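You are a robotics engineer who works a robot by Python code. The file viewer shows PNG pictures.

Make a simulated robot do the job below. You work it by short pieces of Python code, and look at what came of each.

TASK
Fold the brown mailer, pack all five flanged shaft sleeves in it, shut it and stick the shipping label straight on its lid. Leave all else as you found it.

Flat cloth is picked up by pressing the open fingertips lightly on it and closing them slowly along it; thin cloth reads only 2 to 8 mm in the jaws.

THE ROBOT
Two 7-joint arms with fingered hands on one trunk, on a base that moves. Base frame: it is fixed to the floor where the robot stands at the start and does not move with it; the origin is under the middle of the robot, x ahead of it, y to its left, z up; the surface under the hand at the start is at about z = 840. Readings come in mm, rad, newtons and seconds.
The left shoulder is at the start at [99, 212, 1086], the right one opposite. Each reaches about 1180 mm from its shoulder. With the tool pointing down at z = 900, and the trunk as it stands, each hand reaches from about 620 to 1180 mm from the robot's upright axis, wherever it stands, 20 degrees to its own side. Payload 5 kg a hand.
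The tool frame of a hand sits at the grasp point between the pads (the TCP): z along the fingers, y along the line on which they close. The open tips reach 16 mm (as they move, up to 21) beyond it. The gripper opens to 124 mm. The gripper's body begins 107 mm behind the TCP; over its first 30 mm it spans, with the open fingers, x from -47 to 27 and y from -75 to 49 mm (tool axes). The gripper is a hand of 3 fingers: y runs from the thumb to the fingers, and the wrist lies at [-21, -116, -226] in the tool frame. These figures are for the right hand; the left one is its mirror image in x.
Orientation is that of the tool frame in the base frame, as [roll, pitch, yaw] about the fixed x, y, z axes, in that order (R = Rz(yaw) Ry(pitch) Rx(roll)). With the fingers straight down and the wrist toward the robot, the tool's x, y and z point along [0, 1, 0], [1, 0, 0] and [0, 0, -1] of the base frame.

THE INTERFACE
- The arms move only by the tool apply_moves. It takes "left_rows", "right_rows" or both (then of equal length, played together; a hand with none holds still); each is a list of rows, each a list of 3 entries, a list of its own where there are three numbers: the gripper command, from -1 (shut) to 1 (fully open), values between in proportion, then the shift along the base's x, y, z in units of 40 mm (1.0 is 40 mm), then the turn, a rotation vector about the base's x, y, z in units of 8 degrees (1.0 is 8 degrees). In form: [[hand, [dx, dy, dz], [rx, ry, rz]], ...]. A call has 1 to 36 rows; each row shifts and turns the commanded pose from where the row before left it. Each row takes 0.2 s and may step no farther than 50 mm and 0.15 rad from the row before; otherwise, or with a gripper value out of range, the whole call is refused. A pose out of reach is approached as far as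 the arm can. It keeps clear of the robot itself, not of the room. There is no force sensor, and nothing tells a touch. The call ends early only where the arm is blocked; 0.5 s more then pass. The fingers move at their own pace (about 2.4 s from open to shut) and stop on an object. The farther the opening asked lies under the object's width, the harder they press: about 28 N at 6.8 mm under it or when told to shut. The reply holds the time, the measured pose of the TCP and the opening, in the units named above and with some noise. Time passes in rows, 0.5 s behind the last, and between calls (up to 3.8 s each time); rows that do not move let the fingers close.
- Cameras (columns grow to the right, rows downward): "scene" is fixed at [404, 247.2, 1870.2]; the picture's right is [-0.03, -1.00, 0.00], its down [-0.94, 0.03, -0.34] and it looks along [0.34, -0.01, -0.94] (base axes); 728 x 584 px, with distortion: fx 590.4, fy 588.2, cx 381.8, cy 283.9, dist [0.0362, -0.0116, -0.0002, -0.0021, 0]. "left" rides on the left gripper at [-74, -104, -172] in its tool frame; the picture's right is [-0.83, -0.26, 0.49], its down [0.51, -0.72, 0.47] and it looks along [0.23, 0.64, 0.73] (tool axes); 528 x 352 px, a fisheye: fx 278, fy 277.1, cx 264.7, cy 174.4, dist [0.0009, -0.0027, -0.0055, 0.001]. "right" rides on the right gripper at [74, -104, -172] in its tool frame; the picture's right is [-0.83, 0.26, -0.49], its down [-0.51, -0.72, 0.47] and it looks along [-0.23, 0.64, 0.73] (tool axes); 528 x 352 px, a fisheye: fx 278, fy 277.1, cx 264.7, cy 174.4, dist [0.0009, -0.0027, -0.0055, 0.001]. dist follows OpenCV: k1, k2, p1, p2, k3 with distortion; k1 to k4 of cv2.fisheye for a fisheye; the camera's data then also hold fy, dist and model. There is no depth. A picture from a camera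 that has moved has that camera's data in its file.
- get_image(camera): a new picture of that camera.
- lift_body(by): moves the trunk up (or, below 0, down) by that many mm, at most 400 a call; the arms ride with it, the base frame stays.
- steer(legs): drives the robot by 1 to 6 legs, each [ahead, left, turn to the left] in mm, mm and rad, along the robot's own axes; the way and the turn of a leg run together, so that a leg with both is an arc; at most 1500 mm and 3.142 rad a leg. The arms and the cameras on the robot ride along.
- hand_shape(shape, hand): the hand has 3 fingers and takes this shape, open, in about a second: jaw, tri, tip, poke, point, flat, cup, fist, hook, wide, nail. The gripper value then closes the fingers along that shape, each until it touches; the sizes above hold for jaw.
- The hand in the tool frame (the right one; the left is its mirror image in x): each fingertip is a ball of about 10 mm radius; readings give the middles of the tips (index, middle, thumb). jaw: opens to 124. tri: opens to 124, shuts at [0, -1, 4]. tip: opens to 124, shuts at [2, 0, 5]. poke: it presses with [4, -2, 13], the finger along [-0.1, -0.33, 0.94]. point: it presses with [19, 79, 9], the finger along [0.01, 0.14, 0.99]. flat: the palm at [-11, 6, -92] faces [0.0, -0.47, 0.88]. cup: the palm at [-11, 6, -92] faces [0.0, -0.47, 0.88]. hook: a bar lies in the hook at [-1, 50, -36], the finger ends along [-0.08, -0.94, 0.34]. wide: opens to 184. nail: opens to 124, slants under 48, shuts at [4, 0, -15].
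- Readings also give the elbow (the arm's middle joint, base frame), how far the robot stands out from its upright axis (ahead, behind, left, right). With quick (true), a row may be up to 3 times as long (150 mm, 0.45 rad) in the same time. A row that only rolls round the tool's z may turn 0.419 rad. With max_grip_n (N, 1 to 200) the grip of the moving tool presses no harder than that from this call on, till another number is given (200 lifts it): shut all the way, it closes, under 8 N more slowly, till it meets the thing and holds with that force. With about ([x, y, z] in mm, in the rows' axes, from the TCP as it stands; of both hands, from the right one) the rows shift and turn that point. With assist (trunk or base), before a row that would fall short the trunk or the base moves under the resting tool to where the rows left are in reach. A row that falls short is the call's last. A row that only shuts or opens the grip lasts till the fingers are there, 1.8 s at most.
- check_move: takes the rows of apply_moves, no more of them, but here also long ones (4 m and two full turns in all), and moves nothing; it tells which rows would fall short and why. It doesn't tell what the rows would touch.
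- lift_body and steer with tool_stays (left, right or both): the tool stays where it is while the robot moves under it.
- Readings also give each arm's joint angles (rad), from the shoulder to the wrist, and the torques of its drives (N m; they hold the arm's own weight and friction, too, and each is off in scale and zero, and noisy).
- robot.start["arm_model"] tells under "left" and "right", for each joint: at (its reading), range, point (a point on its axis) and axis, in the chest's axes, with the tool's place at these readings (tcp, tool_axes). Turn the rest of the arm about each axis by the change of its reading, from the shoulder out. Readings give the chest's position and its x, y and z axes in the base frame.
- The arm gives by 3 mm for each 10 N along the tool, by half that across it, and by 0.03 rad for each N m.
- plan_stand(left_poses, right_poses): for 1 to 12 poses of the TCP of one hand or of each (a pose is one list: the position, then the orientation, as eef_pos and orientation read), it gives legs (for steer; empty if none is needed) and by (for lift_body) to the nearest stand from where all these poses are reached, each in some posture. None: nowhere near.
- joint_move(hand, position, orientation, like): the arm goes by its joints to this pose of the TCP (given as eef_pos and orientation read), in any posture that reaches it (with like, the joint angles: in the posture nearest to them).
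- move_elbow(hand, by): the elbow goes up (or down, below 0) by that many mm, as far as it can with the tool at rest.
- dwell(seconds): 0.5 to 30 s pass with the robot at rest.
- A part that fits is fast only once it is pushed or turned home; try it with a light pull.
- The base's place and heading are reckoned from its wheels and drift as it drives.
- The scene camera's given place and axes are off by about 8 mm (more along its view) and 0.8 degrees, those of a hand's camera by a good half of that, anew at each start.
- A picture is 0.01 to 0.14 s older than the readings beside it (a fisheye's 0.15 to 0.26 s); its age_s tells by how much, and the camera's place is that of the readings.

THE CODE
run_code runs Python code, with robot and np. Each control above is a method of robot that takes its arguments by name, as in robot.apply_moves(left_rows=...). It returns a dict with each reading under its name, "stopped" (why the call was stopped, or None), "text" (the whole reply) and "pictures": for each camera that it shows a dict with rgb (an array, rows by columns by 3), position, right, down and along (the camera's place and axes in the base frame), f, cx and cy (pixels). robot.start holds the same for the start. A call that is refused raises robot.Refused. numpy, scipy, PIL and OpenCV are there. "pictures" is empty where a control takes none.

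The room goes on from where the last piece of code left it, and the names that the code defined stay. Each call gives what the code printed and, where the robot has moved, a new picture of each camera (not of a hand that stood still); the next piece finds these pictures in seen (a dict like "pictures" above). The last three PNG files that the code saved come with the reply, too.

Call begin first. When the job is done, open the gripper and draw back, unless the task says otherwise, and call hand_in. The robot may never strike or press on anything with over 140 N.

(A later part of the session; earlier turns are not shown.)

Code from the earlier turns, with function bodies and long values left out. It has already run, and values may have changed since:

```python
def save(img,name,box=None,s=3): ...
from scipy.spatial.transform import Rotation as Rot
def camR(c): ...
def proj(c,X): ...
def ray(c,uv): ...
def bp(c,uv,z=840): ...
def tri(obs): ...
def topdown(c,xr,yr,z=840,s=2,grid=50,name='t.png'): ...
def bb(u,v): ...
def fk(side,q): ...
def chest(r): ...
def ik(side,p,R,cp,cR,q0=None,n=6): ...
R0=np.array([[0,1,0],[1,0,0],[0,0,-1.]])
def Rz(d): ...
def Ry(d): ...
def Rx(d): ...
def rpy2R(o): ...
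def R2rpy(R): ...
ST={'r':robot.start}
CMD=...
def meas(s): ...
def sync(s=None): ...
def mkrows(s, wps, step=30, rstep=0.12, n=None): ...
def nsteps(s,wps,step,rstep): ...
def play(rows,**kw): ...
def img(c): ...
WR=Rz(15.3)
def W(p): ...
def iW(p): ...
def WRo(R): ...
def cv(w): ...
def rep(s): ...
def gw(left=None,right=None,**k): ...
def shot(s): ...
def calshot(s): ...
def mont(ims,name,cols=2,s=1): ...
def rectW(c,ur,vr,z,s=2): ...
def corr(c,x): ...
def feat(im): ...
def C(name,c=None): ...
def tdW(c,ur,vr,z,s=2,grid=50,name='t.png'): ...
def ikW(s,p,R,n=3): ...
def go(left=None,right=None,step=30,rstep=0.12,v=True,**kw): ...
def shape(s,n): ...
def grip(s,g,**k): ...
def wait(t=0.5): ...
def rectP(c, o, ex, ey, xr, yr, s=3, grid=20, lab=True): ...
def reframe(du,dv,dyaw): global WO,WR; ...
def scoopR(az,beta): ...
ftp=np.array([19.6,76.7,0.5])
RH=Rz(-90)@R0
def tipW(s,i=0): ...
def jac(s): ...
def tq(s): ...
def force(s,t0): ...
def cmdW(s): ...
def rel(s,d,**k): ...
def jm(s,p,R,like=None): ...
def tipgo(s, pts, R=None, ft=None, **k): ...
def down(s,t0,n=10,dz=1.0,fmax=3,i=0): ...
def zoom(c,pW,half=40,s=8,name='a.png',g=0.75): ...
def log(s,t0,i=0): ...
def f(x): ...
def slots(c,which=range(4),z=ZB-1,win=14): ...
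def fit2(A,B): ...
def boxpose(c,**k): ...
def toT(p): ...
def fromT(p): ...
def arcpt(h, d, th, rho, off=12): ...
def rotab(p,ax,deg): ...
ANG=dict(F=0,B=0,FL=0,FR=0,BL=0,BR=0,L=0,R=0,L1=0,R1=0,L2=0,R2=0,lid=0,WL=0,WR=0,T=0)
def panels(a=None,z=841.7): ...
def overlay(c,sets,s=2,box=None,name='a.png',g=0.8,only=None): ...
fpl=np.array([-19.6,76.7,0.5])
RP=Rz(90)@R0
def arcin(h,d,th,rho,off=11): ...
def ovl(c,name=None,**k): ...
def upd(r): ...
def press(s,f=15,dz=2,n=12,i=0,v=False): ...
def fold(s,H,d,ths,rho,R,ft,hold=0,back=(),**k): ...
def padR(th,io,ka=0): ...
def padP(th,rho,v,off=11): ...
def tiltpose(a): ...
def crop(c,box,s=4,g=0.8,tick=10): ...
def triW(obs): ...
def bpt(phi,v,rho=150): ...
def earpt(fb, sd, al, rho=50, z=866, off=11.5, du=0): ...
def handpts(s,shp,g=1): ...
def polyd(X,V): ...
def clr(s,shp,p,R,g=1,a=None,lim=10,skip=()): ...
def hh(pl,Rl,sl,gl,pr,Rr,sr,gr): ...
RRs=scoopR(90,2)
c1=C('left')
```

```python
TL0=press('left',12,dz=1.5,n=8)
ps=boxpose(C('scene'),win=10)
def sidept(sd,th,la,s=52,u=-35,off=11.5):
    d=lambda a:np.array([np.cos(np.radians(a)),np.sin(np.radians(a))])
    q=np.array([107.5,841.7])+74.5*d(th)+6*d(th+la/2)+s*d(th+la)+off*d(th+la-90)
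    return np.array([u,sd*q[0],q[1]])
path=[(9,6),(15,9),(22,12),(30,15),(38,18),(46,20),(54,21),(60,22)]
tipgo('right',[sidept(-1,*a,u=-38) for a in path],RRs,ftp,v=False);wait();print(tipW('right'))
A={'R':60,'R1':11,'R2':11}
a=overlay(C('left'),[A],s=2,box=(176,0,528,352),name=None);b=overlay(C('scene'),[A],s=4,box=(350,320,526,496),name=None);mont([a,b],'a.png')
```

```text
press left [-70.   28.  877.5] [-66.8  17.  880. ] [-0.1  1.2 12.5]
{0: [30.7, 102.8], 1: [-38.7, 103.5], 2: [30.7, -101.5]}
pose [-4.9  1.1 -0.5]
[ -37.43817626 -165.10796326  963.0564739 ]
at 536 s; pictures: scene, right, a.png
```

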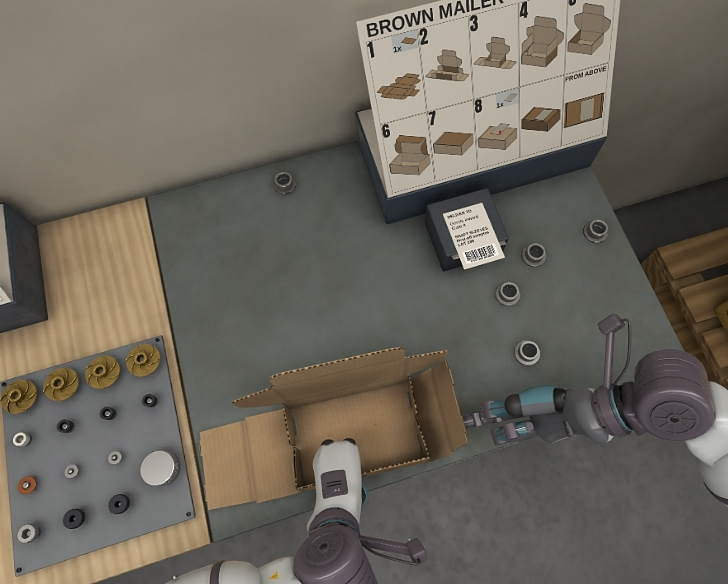

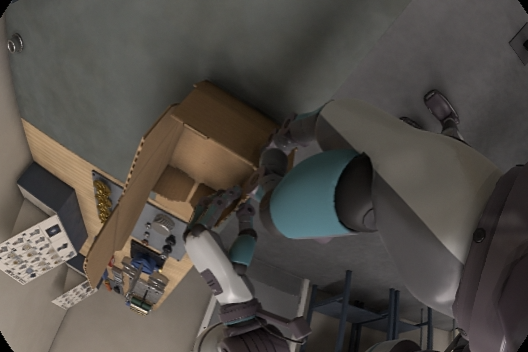

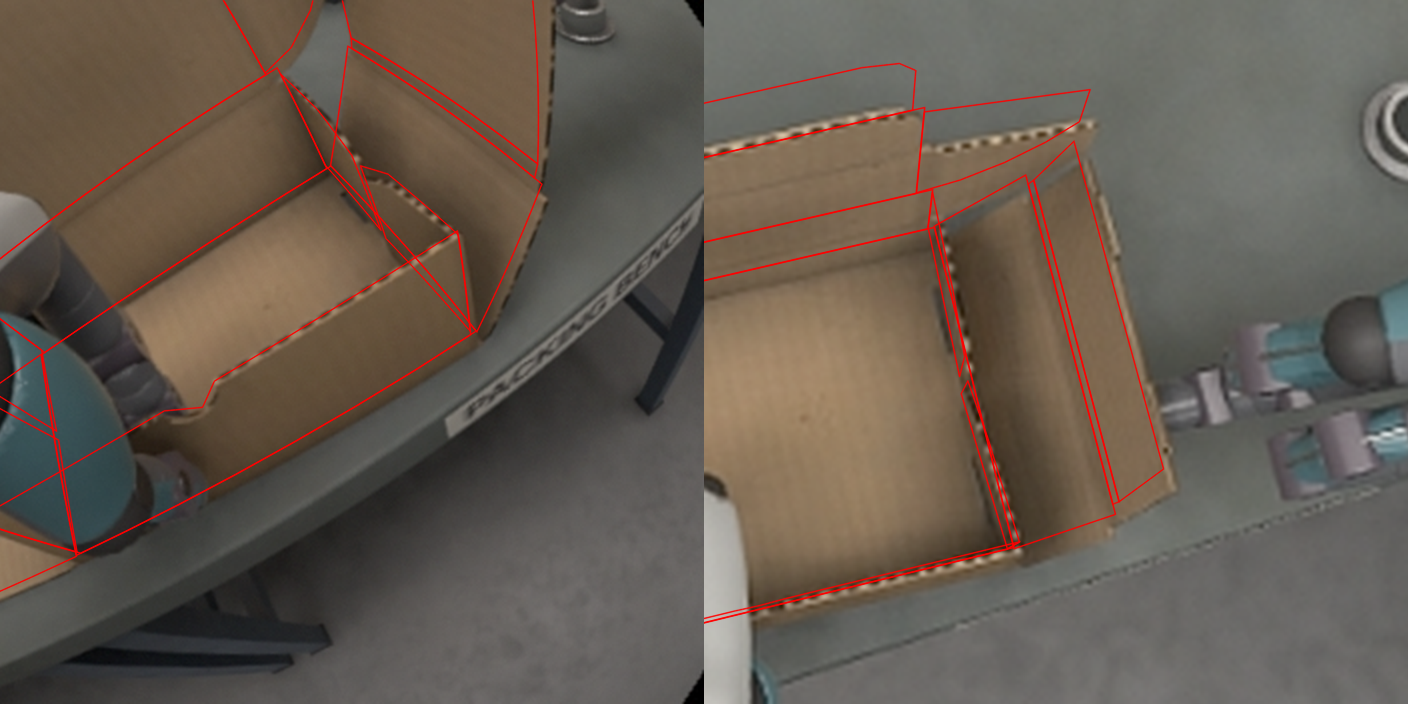

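```python
reframe(-5.8,0.8,0)
def rotabout(s,piv,R,n=1,**k):
    p=cmdW(s);Rw=WR.T@CMD[s]['R'];rv=Rot.from_matrix(R).as_rotvec();w=[]
    for i in range(1,n+1):
        Ri=Rot.from_rotvec(rv*i/n).as_matrix();w.append((np.array(piv)+Ri@(p-np.array(piv)),Ri@Rw,None))
    return gw(**{s:w},v=False,**k)
rotabout('left',[-70,0,842],Ry(-5.5),n=2)
path=[(66,22),(73,23),(80,24),(87,26),(90,36),(90,48)]
tipgo('right',[sidept(-1,*a,u=-33) for a in path],RRs,ftp,v=False);wait();print(tipW('right'))
ps=boxpose(C('scene'),win=8)
A={'R':90,'R1':23,'R2':23}
a=overlay(C('left'),[A],s=2,box=(176,0,528,352),name=None);b=overlay(C('scene'),[A],s=4,box=(320,320,496,496),name=None);mont([a,b],'a.png')
```

```text
[-32.71316193 -74.80095333 965.73276579]
{0: [36.7, 102.2]}
at 539 s; pictures: scene, right, left, a.png
```

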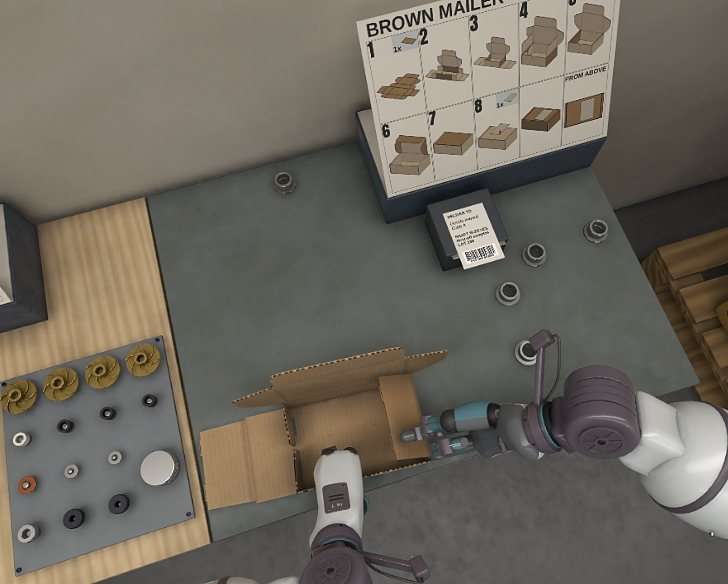

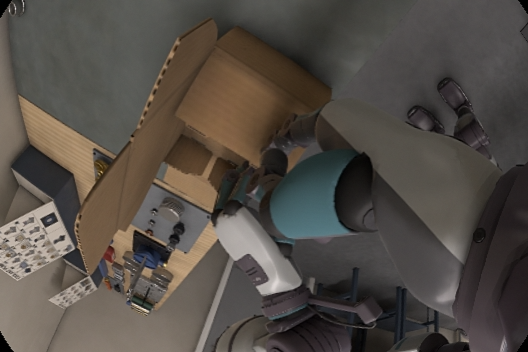

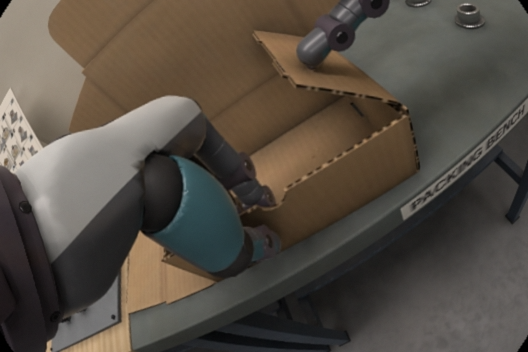

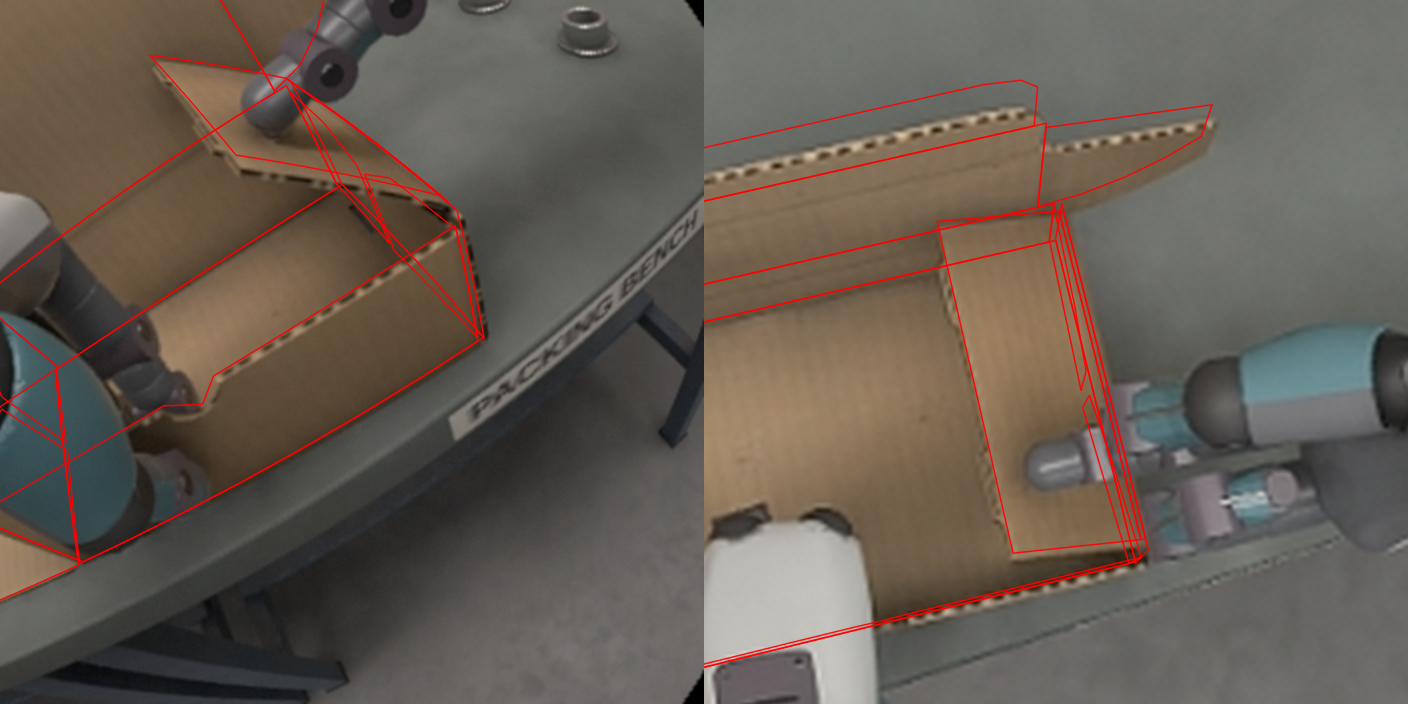

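```python
ANG.update(B=91)
plan=[(60,5),(72,10),(84,16),(96,24),(108,32),(120,40),(130,46),(140,52)]
for la,be in plan:
    R=scoopR(90,be);p=sidept(-1,90,la,u=-30,s=50)-R@ftp
    print(la,clr('right','point',p,R,a={'R':90,'R1':la/2,'R2':la/2},lim=6),hh(cmdW('left'),WR.T@CMD['left']['R'],'jaw',-1,p,R,'point',1),ikW('right',p,R,n=1)[:2])
```

```text
60 {'index-R2': 0} (61, 'index', 'index') (np.float64(0.0), array([ 2.  ,  0.95, -1.14,  1.91,  2.03, -1.16,  2.51]))
72 {'index-R2': 0} (55, 'index', 'index') (np.float64(0.0), array([ 2.06,  0.92, -1.21,  1.91,  1.97, -1.2 ,  2.56]))
84 {'index-R2': 0} (51, 'index', 'index') (np.float64(0.0), array([ 2.12,  0.88, -1.27,  1.9 ,  1.92, -1.25,  2.62]))
96 {'index-R2': 0} (48, 'index', 'thumb') (np.float64(0.0), array([ 2.2 ,  0.81, -1.34,  1.89,  1.86, -1.33,  2.69]))
108 {'index-R2': 0} (35, 'index', 'thumb') (np.float64(0.0), array([ 2.26,  0.75, -1.42,  1.87,  1.82, -1.4 ,  2.75]))
120 {'index-R2': 0} (26, 'index', 'thumb') (np.float64(0.0), array([ 2.32,  0.68, -1.5 ,  1.85,  1.78, -1.47,  2.79]))
130 {'index-R2': 0} (19, 'index', 'thumb') (np.float64(0.0), array([ 2.36,  0.63, -1.56,  1.83,  1.77, -1.52,  2.82]))
140 {'index-R2': 0} (11, 'index', 'thumb') (np.float64(0.0), array([ 2.4 ,  0.58, -1.63,  1.81,  1.75, -1.56,  2.84]))
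at 539 s; pictures: none, as the robot has not moved
```

```python
plan=[(60,5),(72,10),(84,16),(96,22),(108,30),(120,37),(130,43)]
TR0=tq('right')
gw(right=[(sidept(-1,90,la,u=-28,s=50)-scoopR(90,be)@ftp,scoopR(90,be),None) for la,be in plan],v=False);wait(1);log('right',TR0)
A={'R':90,'R1':65,'R2':65}
a=overlay(C('left'),[A],s=3,box=(250,20,450,220),name=None);b=overlay(C('scene'),[A],s=4,box=(330,340,480,490),name=None);mont([a,b],'a.png')
```

```text
[-47.6  -4.4 951.8] tip [-29.2 -56.5 896.2] [18.7, 77.0, -0.6] [-5.4 -3.3 -4.9]
at 543 s; pictures: scene, right, a.png
```

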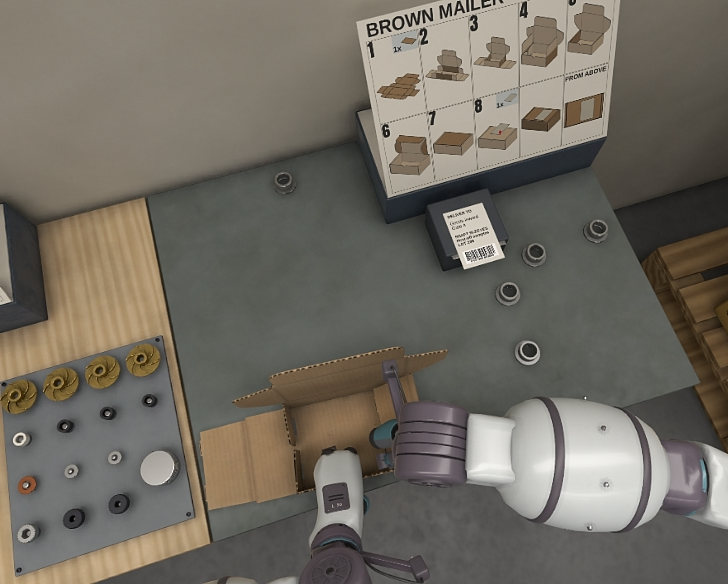

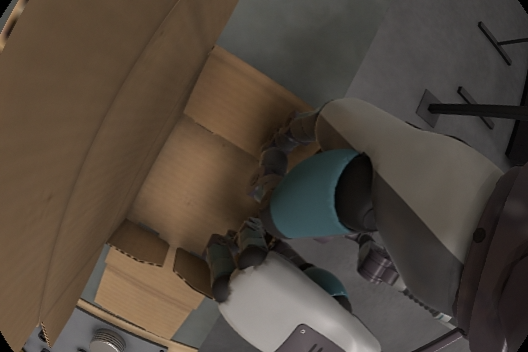

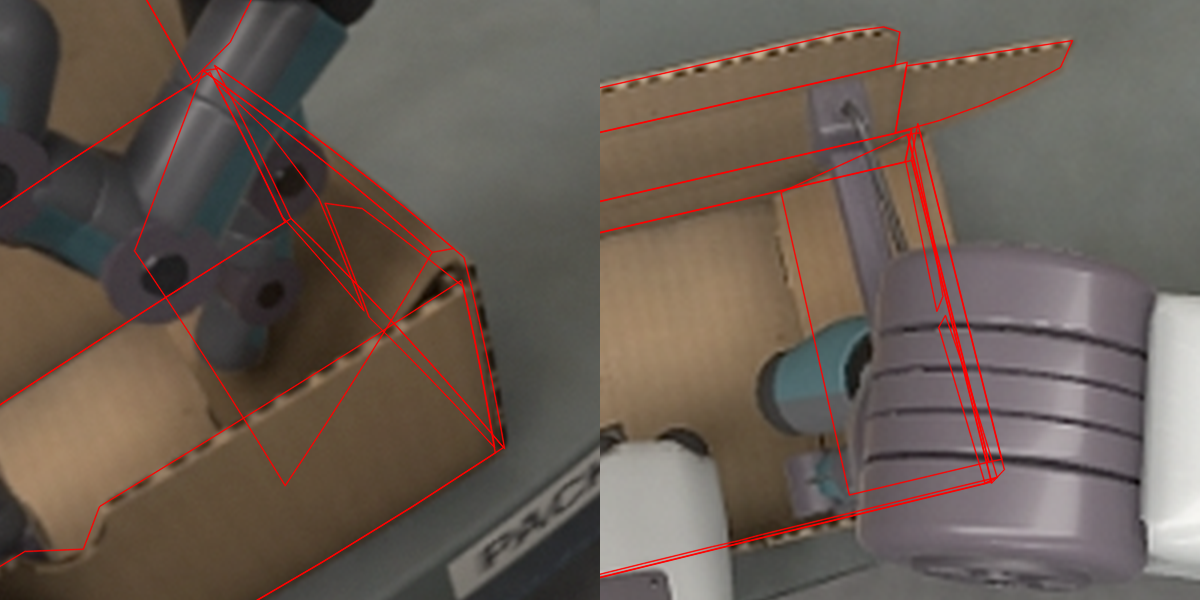

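```python
wait(25)
back=[(115,35),(100,26),(85,18),(70,10),(55,8)]
gw(right=[(sidept(-1,90,la,u=-28,s=50,off=14)-scoopR(90,be)@ftp,scoopR(90,be),None) for la,be in back],v=False)
tipgo('right',[[-35,-150,1000],[-50,-240,990]],scoopR(90,8),ftp,v=False);wait(1)
sets=[{'R':t,'R1':l/2,'R2':l/2} for t,l in [(65,90),(75,90),(75,105)]]
a=overlay(C('left'),sets,only=['R','R2'],s=4,box=(280,20,460,200),name=None);b=overlay(C('scene'),sets,only=['R','R2'],s=4,box=(320,320,500,500),name=None);mont([a,b],'a.png')
```

```text
at 573 s; pictures: scene, right, a.png
```

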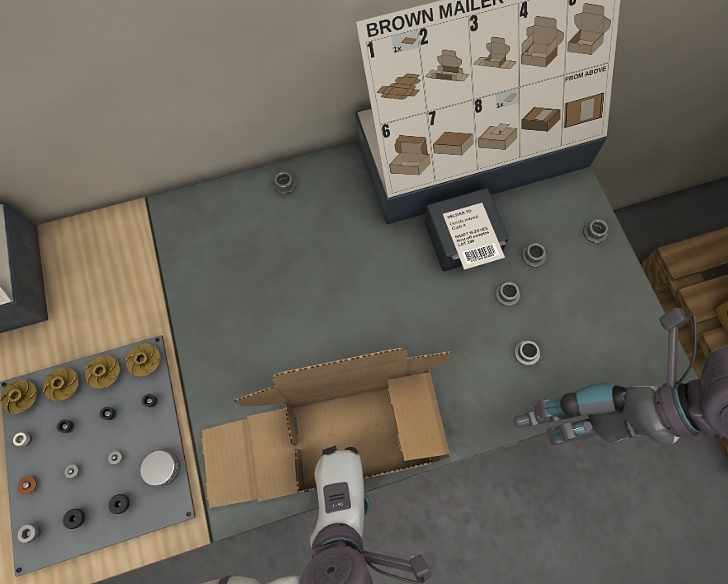

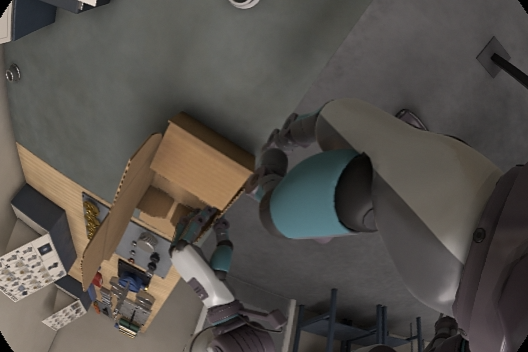

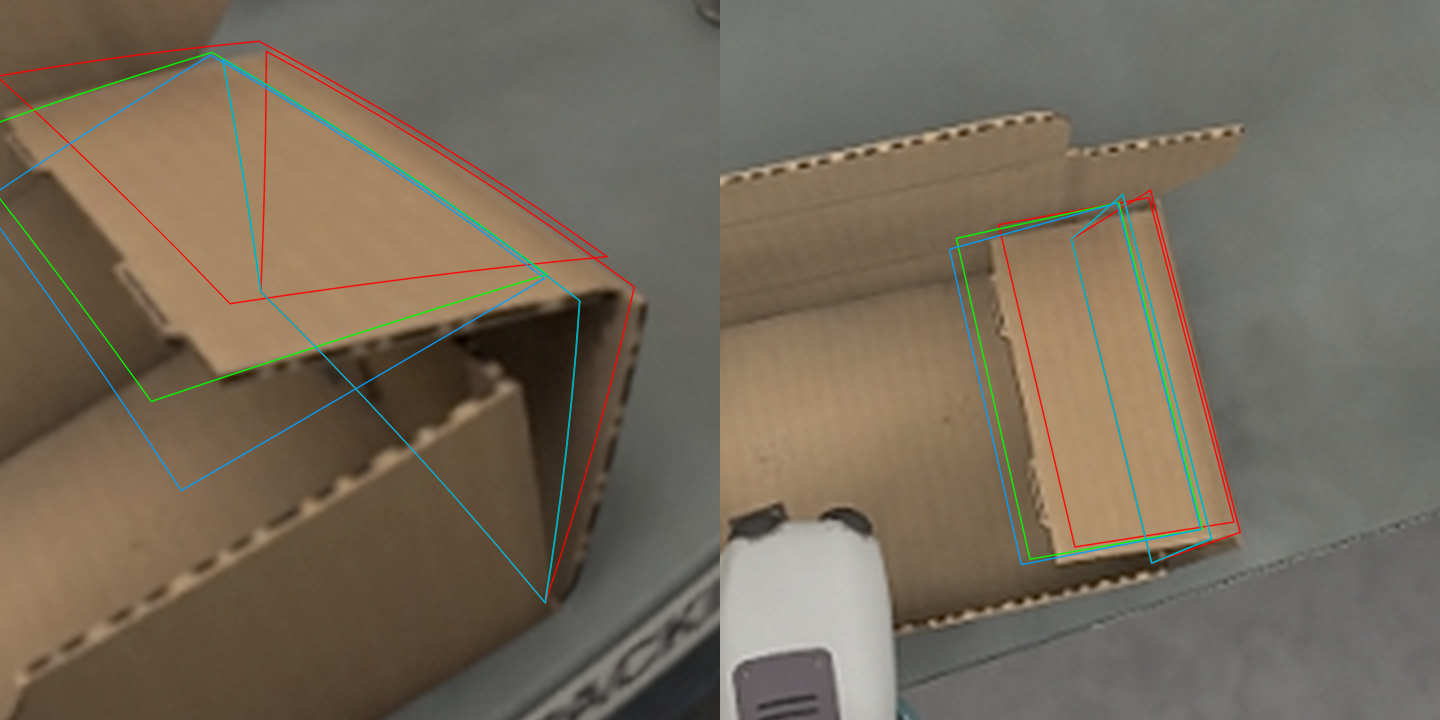

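```python
def pinchpose(T,F,sd):
    T=np.array(T,float);F=np.array(F,float);y=F-T;d=np.linalg.norm(y);y/=d
    x=np.array([sd*1.0,0,0]);z=np.cross(x,y)
    return ((T+F)/2-4*z,np.c_[x,y,z],float(np.clip((d-20.5)/61.5-1,-1,1)))
def pinchplan(sd,u=-15):
    P=[([u,sd*146,887],[u,sd*57,942]),([u,sd*137,884],[u,sd*57,936]),([u,sd*128,881],[u,sd*58,930]),([u,sd*120,879],[u,sd*58,925])]
    for la in [104,112,120,128,136,144,152,160,166,172,178]:P.append(([u,sd*119,879],sidept(sd,90,la,s=42,u=u)))
    return [pinchpose(T,F,sd) for T,F in P]
PP=pinchplan(-1)
for i,(p,R,g) in enumerate(PP):
    la=[103,103,103,103,104,112,120,128,136,144,152,160,166,172,178][i];th=[66,74,82,90][min(i,3)]
    print(i,np.round(p),round(np.degrees(np.arcsin(R[2,1]))),round(g*62+62,1),clr('right','jaw',p,R,g,a={'R':th,'R1':la/2,'R2':la/2},lim=5,skip=['FR','BR']),hh(cmdW('left'),WR.T@CMD['left']['R'],'jaw',-1,p,R,'jaw',g))
print(ikW('right',PP[0][0],PP[0][1]))
gw(right=([-70,-270,1060],None,None),v=False)
jm('right',[-50,-240,1020],RP,like=[1.99,0.93,-0.98,1.72,1.94,-1.52,-0.7]);shape('right','jaw');wait(1)
_=tdW(C('scene'),(-110,110),(-200,280),843,s=3,name='a.png',grid=25)
```

```text
0 [ -15. -104.  918.] 32 84.8 {'index-R2': 3, 'middle-R2': 4} (54, 'index', 'index')
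1 [-15. -99. 913.] 33 75.5 {'index-R2': 2, 'middle-R2': 2} (54, 'index', 'index')
2 [-15. -95. 909.] 35 65.5 {'thumb-R': 4, 'index-R2': 3, 'middle-R2': 3} (56, 'index', 'index')
3 [-15. -91. 905.] 37 57.2 {'thumb-R': 2, 'index-R2': 3, 'middle-R2': 3} (56, 'index', 'index')
4 [-15. -91. 903.] 35 52.9 {'thumb-R': 1, 'index-R2': -1, 'middle-R2': -1} (58, 'index', 'index')
5 [-15. -91. 900.] 31 49.4 {'thumb-R': 1, 'index-R2': -1, 'middle-R2': -1} (58, 'index', 'index')
6 [-15. -91. 897.] 26 45.5 {'thumb-R': 1, 'index-R2': -1, 'middle-R2': -1} (60, 'index', 'index')
7 [-15. -92. 894.] 22 41.4 {'thumb-R': 1, 'index-R2': -1, 'middle-R2': -1} (62, 'index', 'middle')
8 [-15. -93. 891.] 18 37.0 {'thumb-R': 1, 'index-R2': -1, 'middle-R2': -1} (60, 'index', 'middle')
9 [-15. -94. 889.] 13 32.3 {'thumb-R': 1, 'index-R2': -1, 'middle-R2': -1} (59, 'index', 'middle')
10 [-15. -96. 886.] 8 27.4 {'thumb-R': 1, 'index-R2': -1, 'middle-R2': 0} (58, 'index', 'middle')
11 [-15. -98. 884.] 4 22.3 {'thumb-R': 1, 'index-R2': -1, 'middle-R2': 0} (58, 'index', 'index')
12 [ -15. -100.  883.] 0 18.4 {'thumb-R': 1, 'index-R2': -1, 'middle-R2': 0} (53, 'index', 'index')
13 [ -15. -101.  882.] -4 14.4 {'thumb-R': 1, 'index-R2': 0, 'middle-R2': 0} (49, 'index', 'index')
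14 [ -15. -103.  881.] -8 10.3 {'thumb-R': 1, 'index-R2': 0, 'middle-R2': 0} (44, 'index', 'index')
(np.float64(0.0), array([ 1.7 ,  0.86, -0.94,  1.68,  2.21, -1.05, -1.  ]), array([[-340., -577.,  945.],
       [   6., -321., 1049.]]))
right pW [ -50.2 -239.4 1019.7] err [-0.2  0.6 -0.3] rot [-0.1  0.2  0.2] open 0.2 q [ 1.99  0.94 -0.94  1.72  1.96 -1.57 -0.7 ] elb [-339. -601. 1045.]
at 580 s; pictures: scene, right, a.png
```

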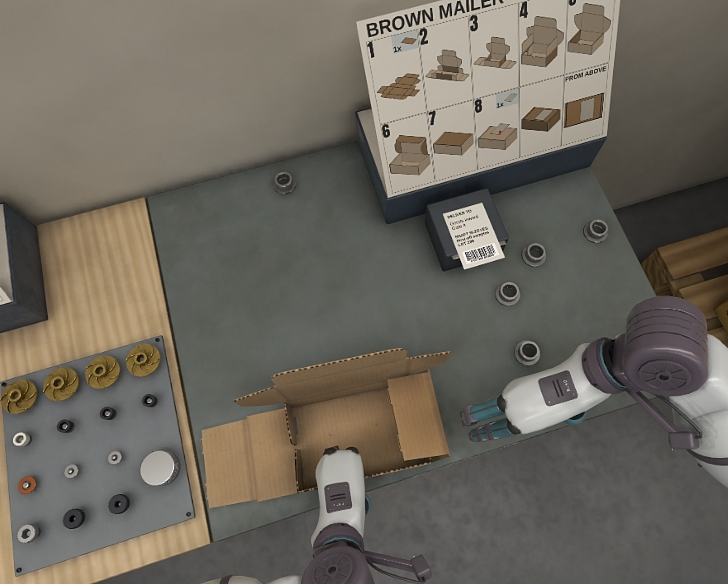

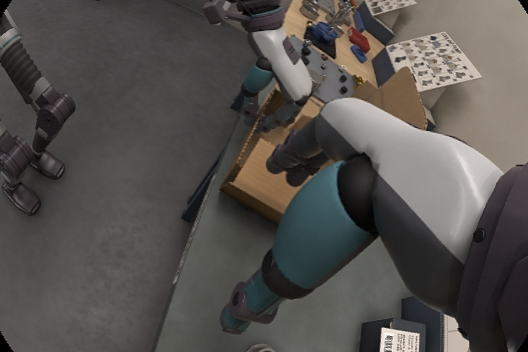

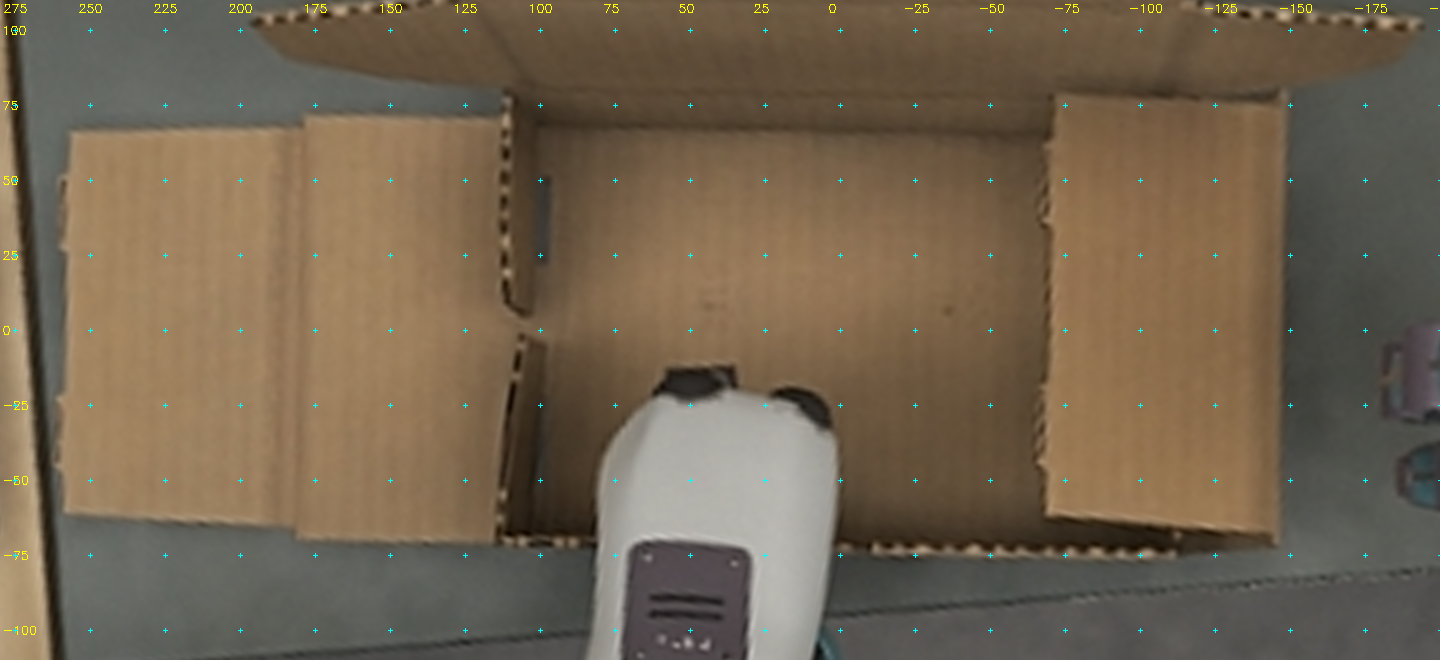

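```python
reframe(-0.6,-3,-0.7)
p,R,g=PP[0]
gw(right=[(p+[0,-50,60],R,g),(p+[0,-10,20],R,g)],v=False,max_grip_n=25);wait(0.5)
gw(right=[PP[0]],v=False)
gw(right=PP[1:5],v=False,step=5);print([np.round(tipW('right',i),1) for i in range(3)]);c1=C('left')
gw(right=PP[5:12],v=False);print([np.round(tipW('right',i),1) for i in range(3)],ST['r']['right_opening']);c2=C('left')
a=overlay(c1,[{'R':90,'R1':52,'R2':52}],only=['R','R2'],s=4,box=(280,20,460,200),name=None);b=overlay(c2,[{'R':90,'R1':80,'R2':80}],only=['R','R2'],s=4,box=(280,20,460,200),name=None);mont([a,b],'a.png')
```

```text
[array([-23.3, -58.9, 921.6]), array([  0. , -57.8, 922.9]), array([ -15.7, -118.8,  880.9])]
[array([-21.9, -71.6, 883.3]), array([  1. , -70.5, 883.1]), array([ -15.1, -119.7,  882.3])] 30.3
at 587 s; pictures: scene, right, a.png
```

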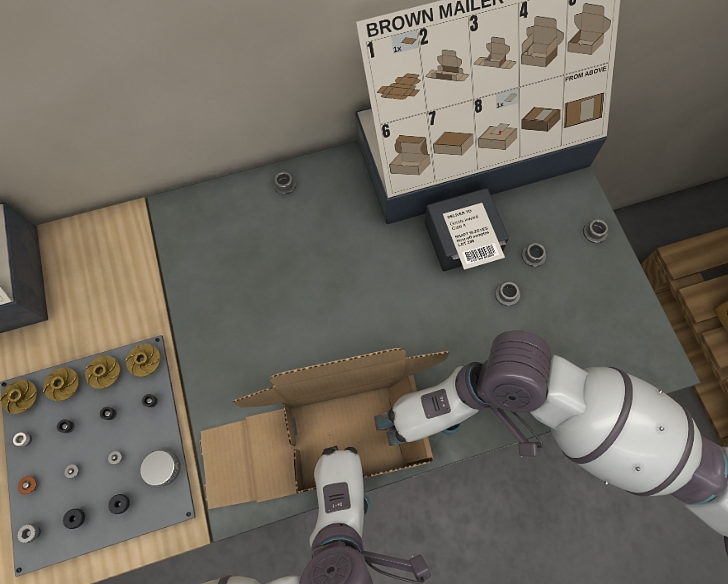

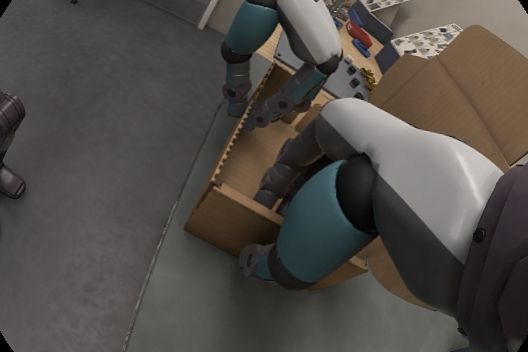

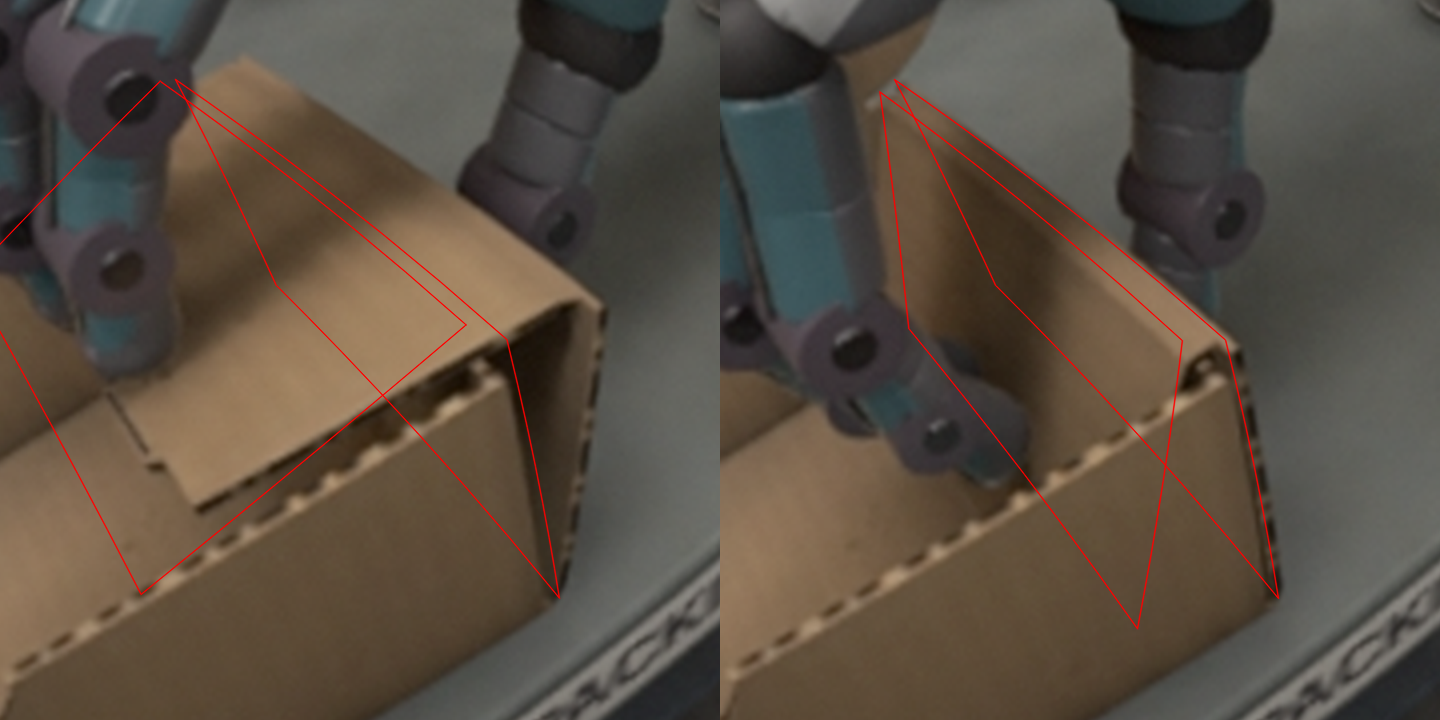

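```python
wait(1);print(ST['r']['right_opening'],[np.round(tipW('right',i),1) for i in range(3)])
for k in [12,13,14]:
    gw(right=[PP[k]],v=False);wait(1);print(k,ST['r']['right_opening'],[np.round(tipW('right',i),1) for i in range(3)])
c2=C('left')
_=overlay(c2,[{'R':90,'R1':90,'R2':90}],only=['R','R2'],s=5,box=(280,20,460,200))
```

```text
22.1 [array([-21.9, -77.6, 882.2]), array([  1.6, -76.5, 884.9]), array([ -14.6, -117.5,  883. ])]
12 20.4 [array([-22.7, -80.9, 879.3]), array([ 5.000e-01, -7.940e+01,  8.798e+02]), array([ -15. , -117.6,  880.9])]
13 17.7 [array([-23.7, -80.7, 878.6]), array([-8.000e-01, -8.010e+01,  8.787e+02]), array([ -16.1, -115.4,  883.1])]
14 18.4 [array([-23.1, -82.2, 877.3]), array([ 1.000e-01, -8.170e+01,  8.776e+02]), array([ -16.4, -118.3,  883. ])]
at 595 s; pictures: scene, right, a.png
```

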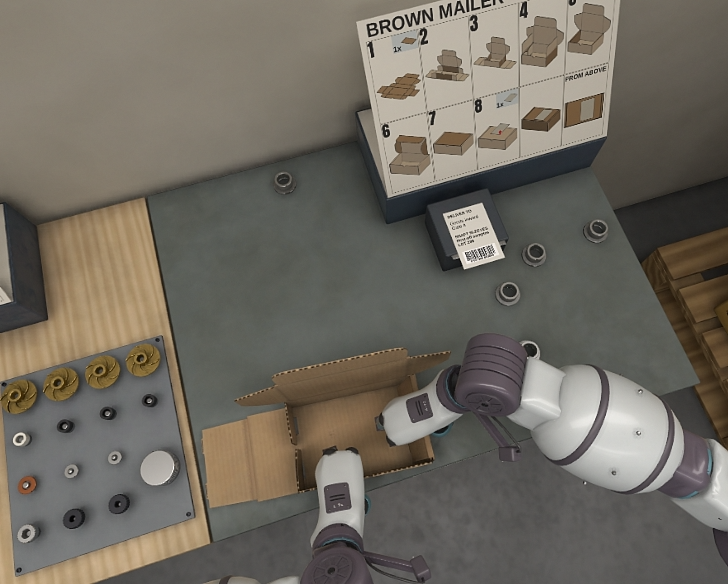

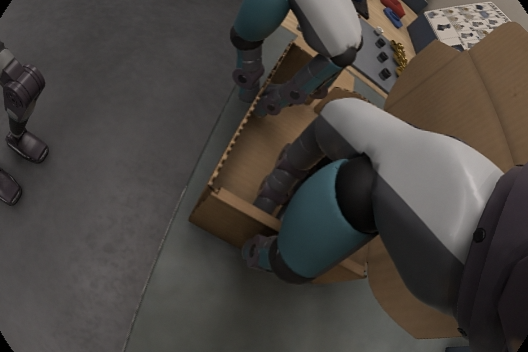

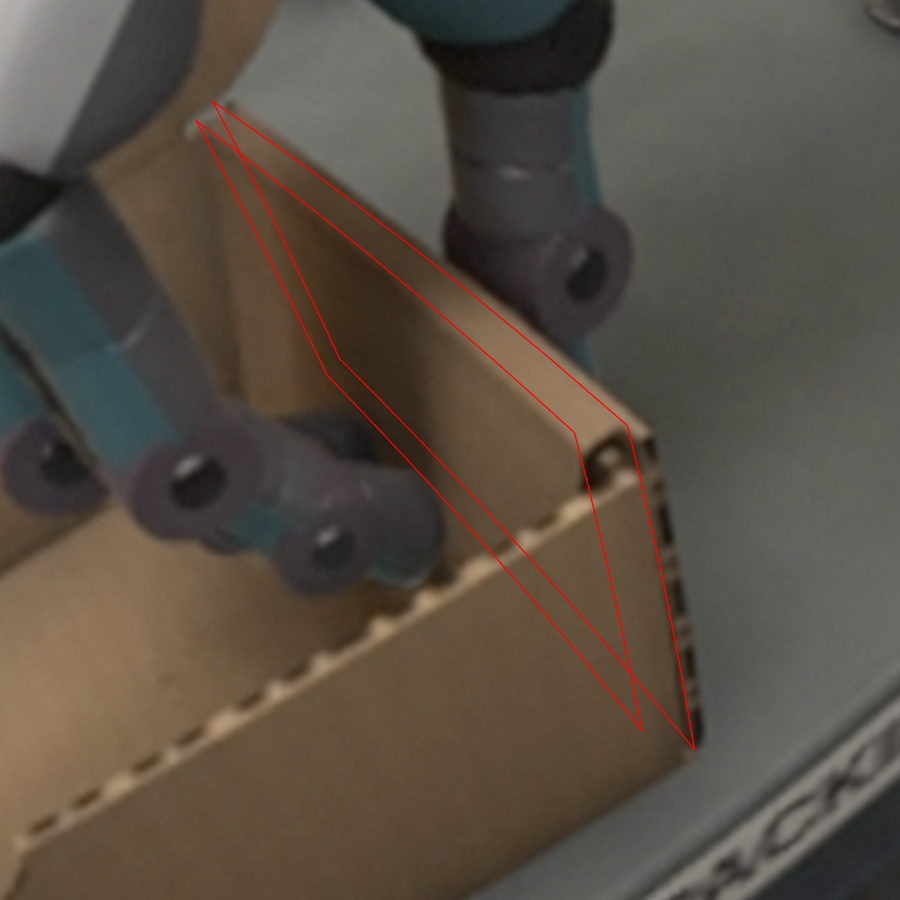

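```python
def tips(s):return ST['r'][s+'_opening'],[np.round(tipW(s,i),1).tolist() for i in range(3)]
u=-12
gw(right=[pinchpose([u,-121,880],[u,-70,880],-1)],v=False,max_grip_n=200);wait(0.7)
gw(right=[pinchpose([u,-121,857],[u,-68,857],-1)],v=False,step=8);wait(0.3);print(tips('right'))
for w,zf in [(74,857),(79,857.5),(84,858),(90,859),(97,859)]:
    p,R,g=pinchpose([u,-119,857],[u,-min(w,89),zf],-1);g=(119-w-20.5)/61.5-1
    gw(right=[(p,R,g)],v=False);wait(1);print(w,tips('right'))
_=overlay(C('left'),[{'R':90,'R1':90,'R2':90}],only=['R','R2'],s=5,box=(280,20,460,200))
```

```text
Traceback (most recent call last):
  File "code71", line 5, in <module>
    gw(right=[pinchpose([u,-121,857],[u,-68,857],-1)],v=False,step=8);wait(0.3);print(tips('right'))
                                                                      ~~~~^^^^^
  File "code10", line 19, in wait
    def wait(t=0.5):return upd(robot.dwell(seconds=t))
                               ~~~~~~~~~~~^^^^^^^^^^^
Refused: 0.3 is not a number from 0.5 to 30
at 597 s; pictures: scene, right
```

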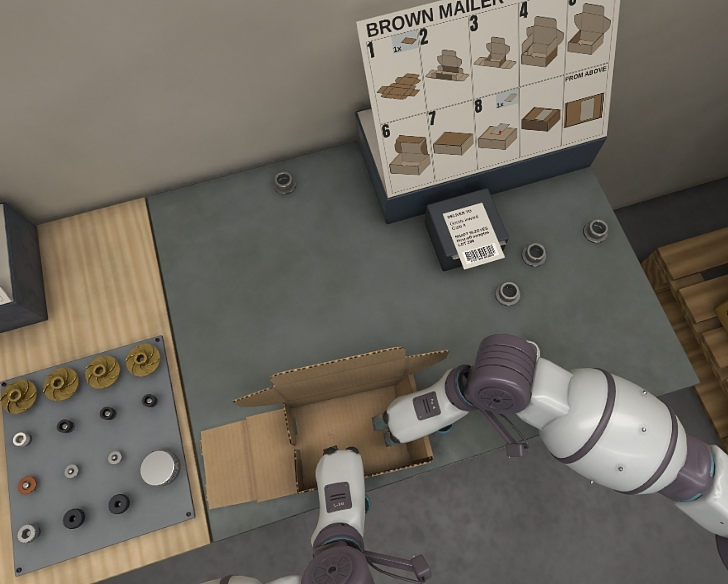

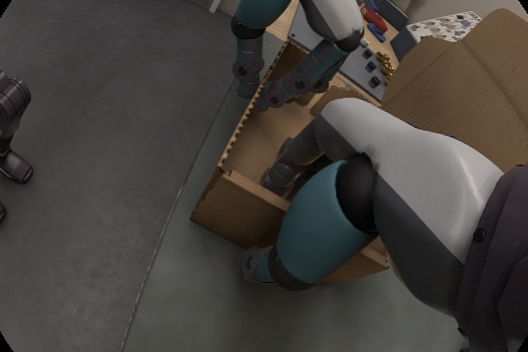

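```python
def wait(t=0.5):return upd(robot.dwell(seconds=max(0.5,t)))
wait();print(tips('right'))
for w,zf in [(74,857),(79,857.5),(84,858),(90,859),(97,859)]:
    p,R,g=pinchpose([u,-119,857],[u,-min(w,89),zf],-1);g=(119-w-20.5)/61.5-1
    gw(right=[(p,R,g)],v=False);wait(1);print(w,tips('right'))
_=overlay(C('left'),[{'R':90,'R1':90,'R2':90}],only=['R','R2'],s=5,box=(280,20,460,200))
```

```text
(30.6, [[-20.9, -69.1, 854.9], [4.2, -68.3, 856.1], [-11.3, -122.6, 857.6]])
74 (23.3, [[-21.0, -76.6, 856.5], [4.0, -74.6, 856.9], [-12.7, -118.1, 858.1]])
79 (20.1, [[-21.2, -79.8, 855.6], [2.9, -78.1, 855.4], [-12.0, -117.0, 857.4]])
84 (16.0, [[-19.4, -90.4, 858.5], [4.8, -85.6, 859.6], [-12.3, -117.0, 860.3]])
90 (10.6, [[-20.3, -90.9, 858.4], [4.6, -88.9, 858.6], [-11.8, -116.2, 858.7]])
97 (8.7, [[-21.8, -91.1, 858.8], [4.1, -90.4, 859.4], [-12.0, -113.9, 859.4]])
at 607 s; pictures: scene, right, a.png
```

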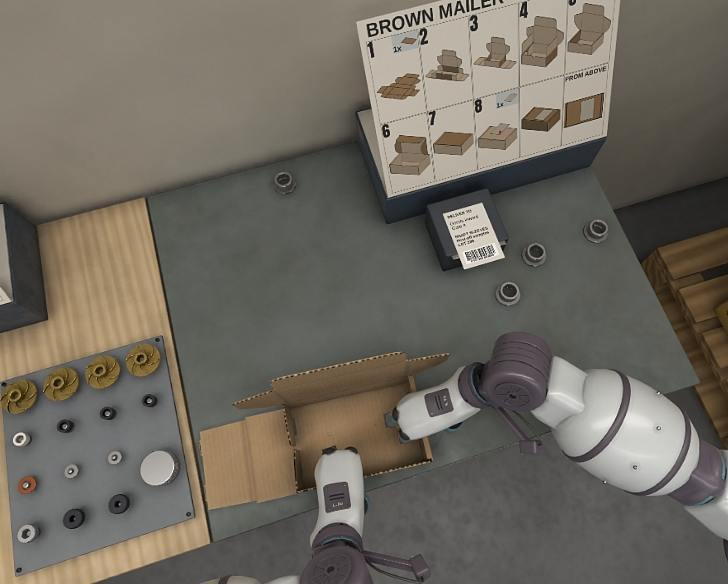

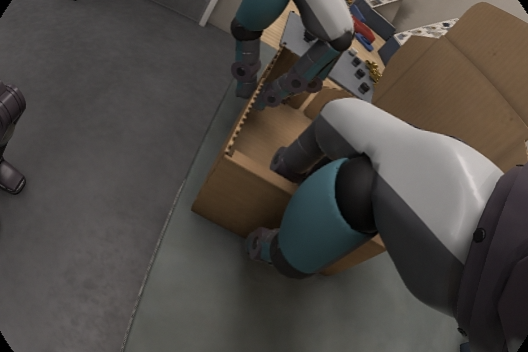

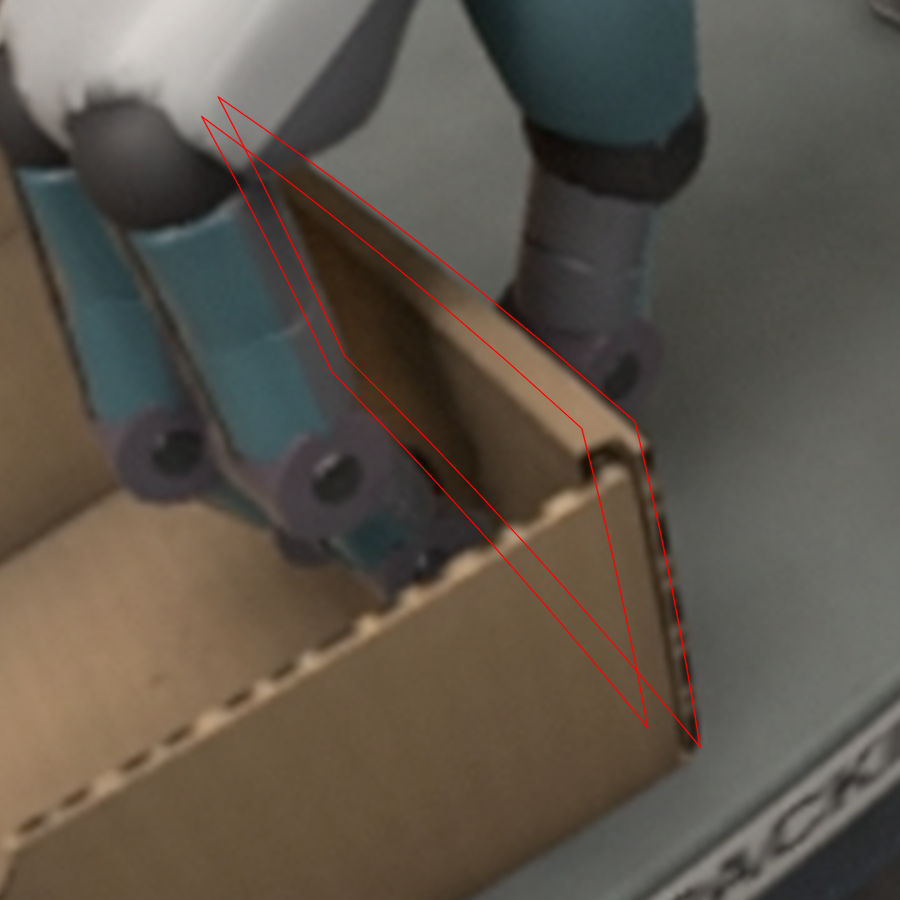

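```python
wait(20)
gw(right=[pinchpose([u,-128,860],[u,-62,860],-1)],v=False);wait(1)
p,R,g=pinchpose([u,-128,860],[u,-62,860],-1)
gw(right=[(p+[0,0,90],R,g),([-50,-200,1000],R,g)],v=False,step=15);wait(2)
a=overlay(C('left'),[{}],only=['base'],s=4,box=(250,20,450,200),name=None);b=overlay(C('scene'),[{}],only=['base'],s=4,box=(280,330,480,510),name=None);mont([a,b],'a.png')
```

```text
at 634 s; pictures: scene, right, a.png
```

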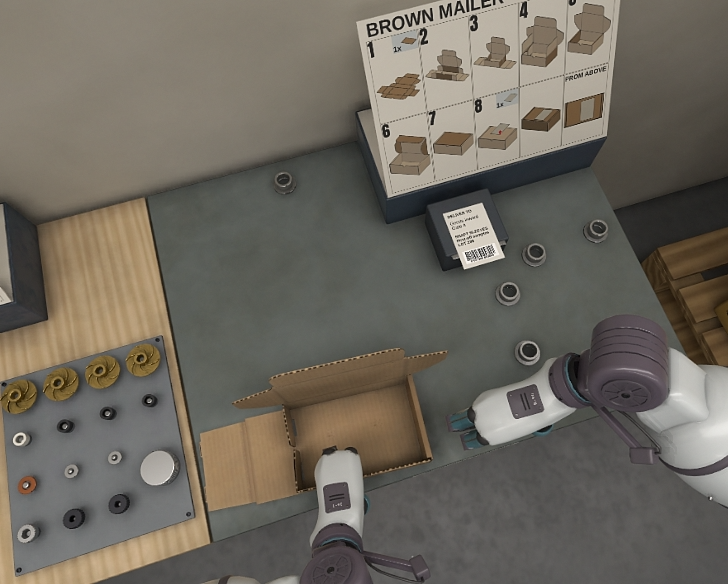

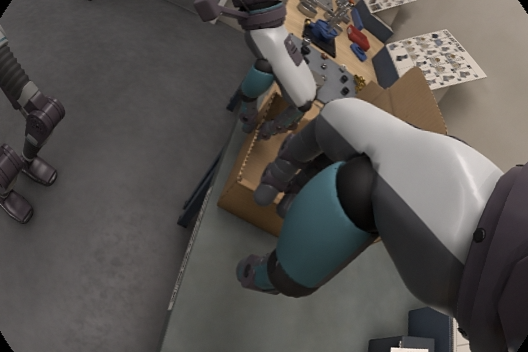

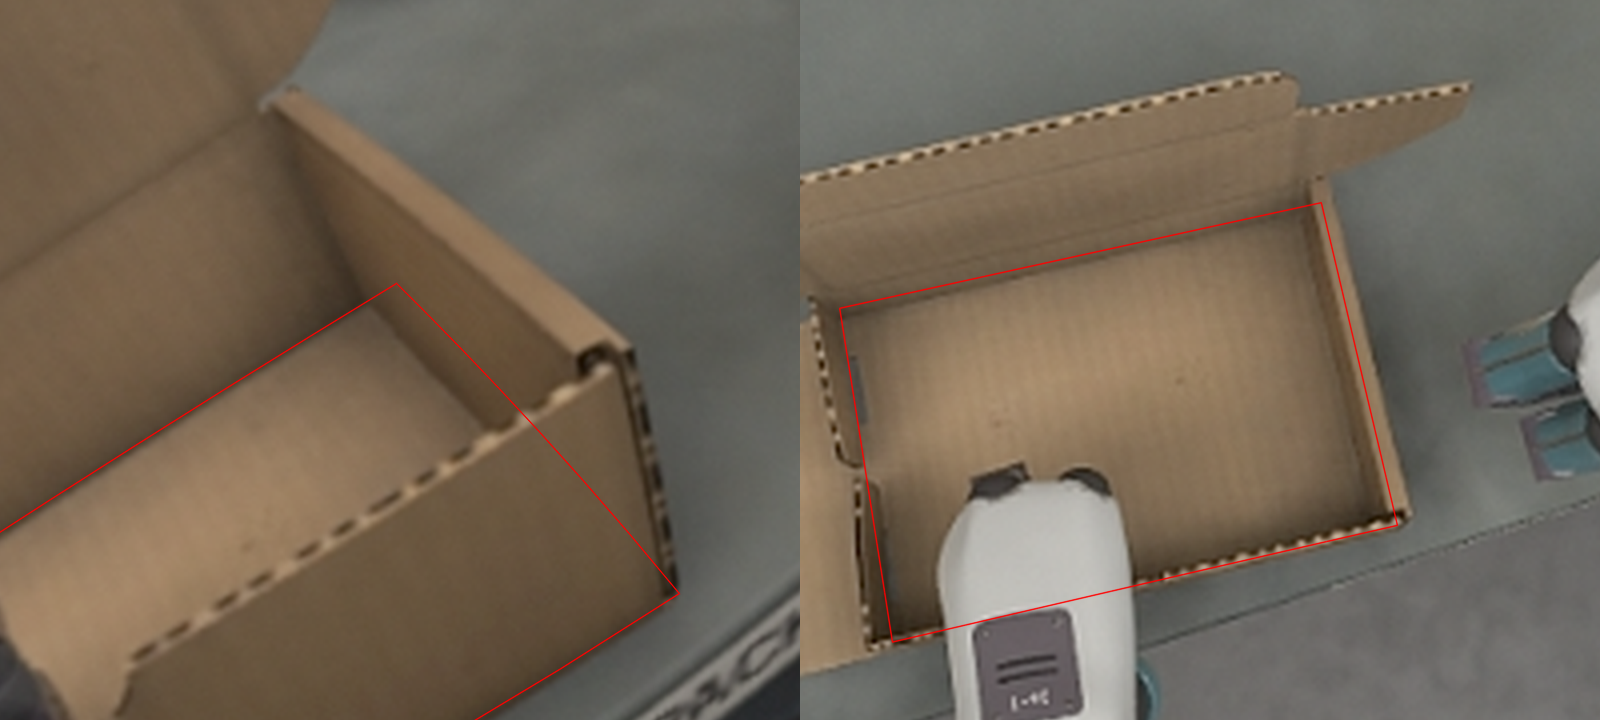

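```python
rel('left',[0,0,6],v=False);grip('left',-0.3,max_grip_n=200);wait(0.5)
gw(left=[(cmdW('left')+[-6,0,80],None,None),([-70,250,1030],Rz(-30)@R0,None)],v=False)
shape('left','point')
RLs=scoopR(-90,2)
jm('left',np.array([-40,230,960])-RLs@fpl,RLs,like=[2.2,1.1,-1.3,1.8,2.2,-1.3,2.2])
gw(right=[([-80,-120,1000],R0,-0.2),([-75,-35,980],R0,-0.2)],v=False);wait()
ps=boxpose(C('scene'),win=10);pr=boxpose(C('right'),win=10)
_=tdW(C('scene'),(-110,110),(-200,280),843,s=3,name='a.png',grid=25)
```

```text
left pW [ -59.2  229.3 1035.4] err [ 0.4  1.5 -1.3] rot [-0.2 -0.1 -0.1] open 0.1 q [ 2.06  1.18 -1.24  1.71  2.34 -1.35  2.03] elb [-480.  615. 1070.]
{1: [-30.3, 106.2]}
{0: [32.7, 106.2]}
at 649 s; pictures: scene, right, left, a.png
```

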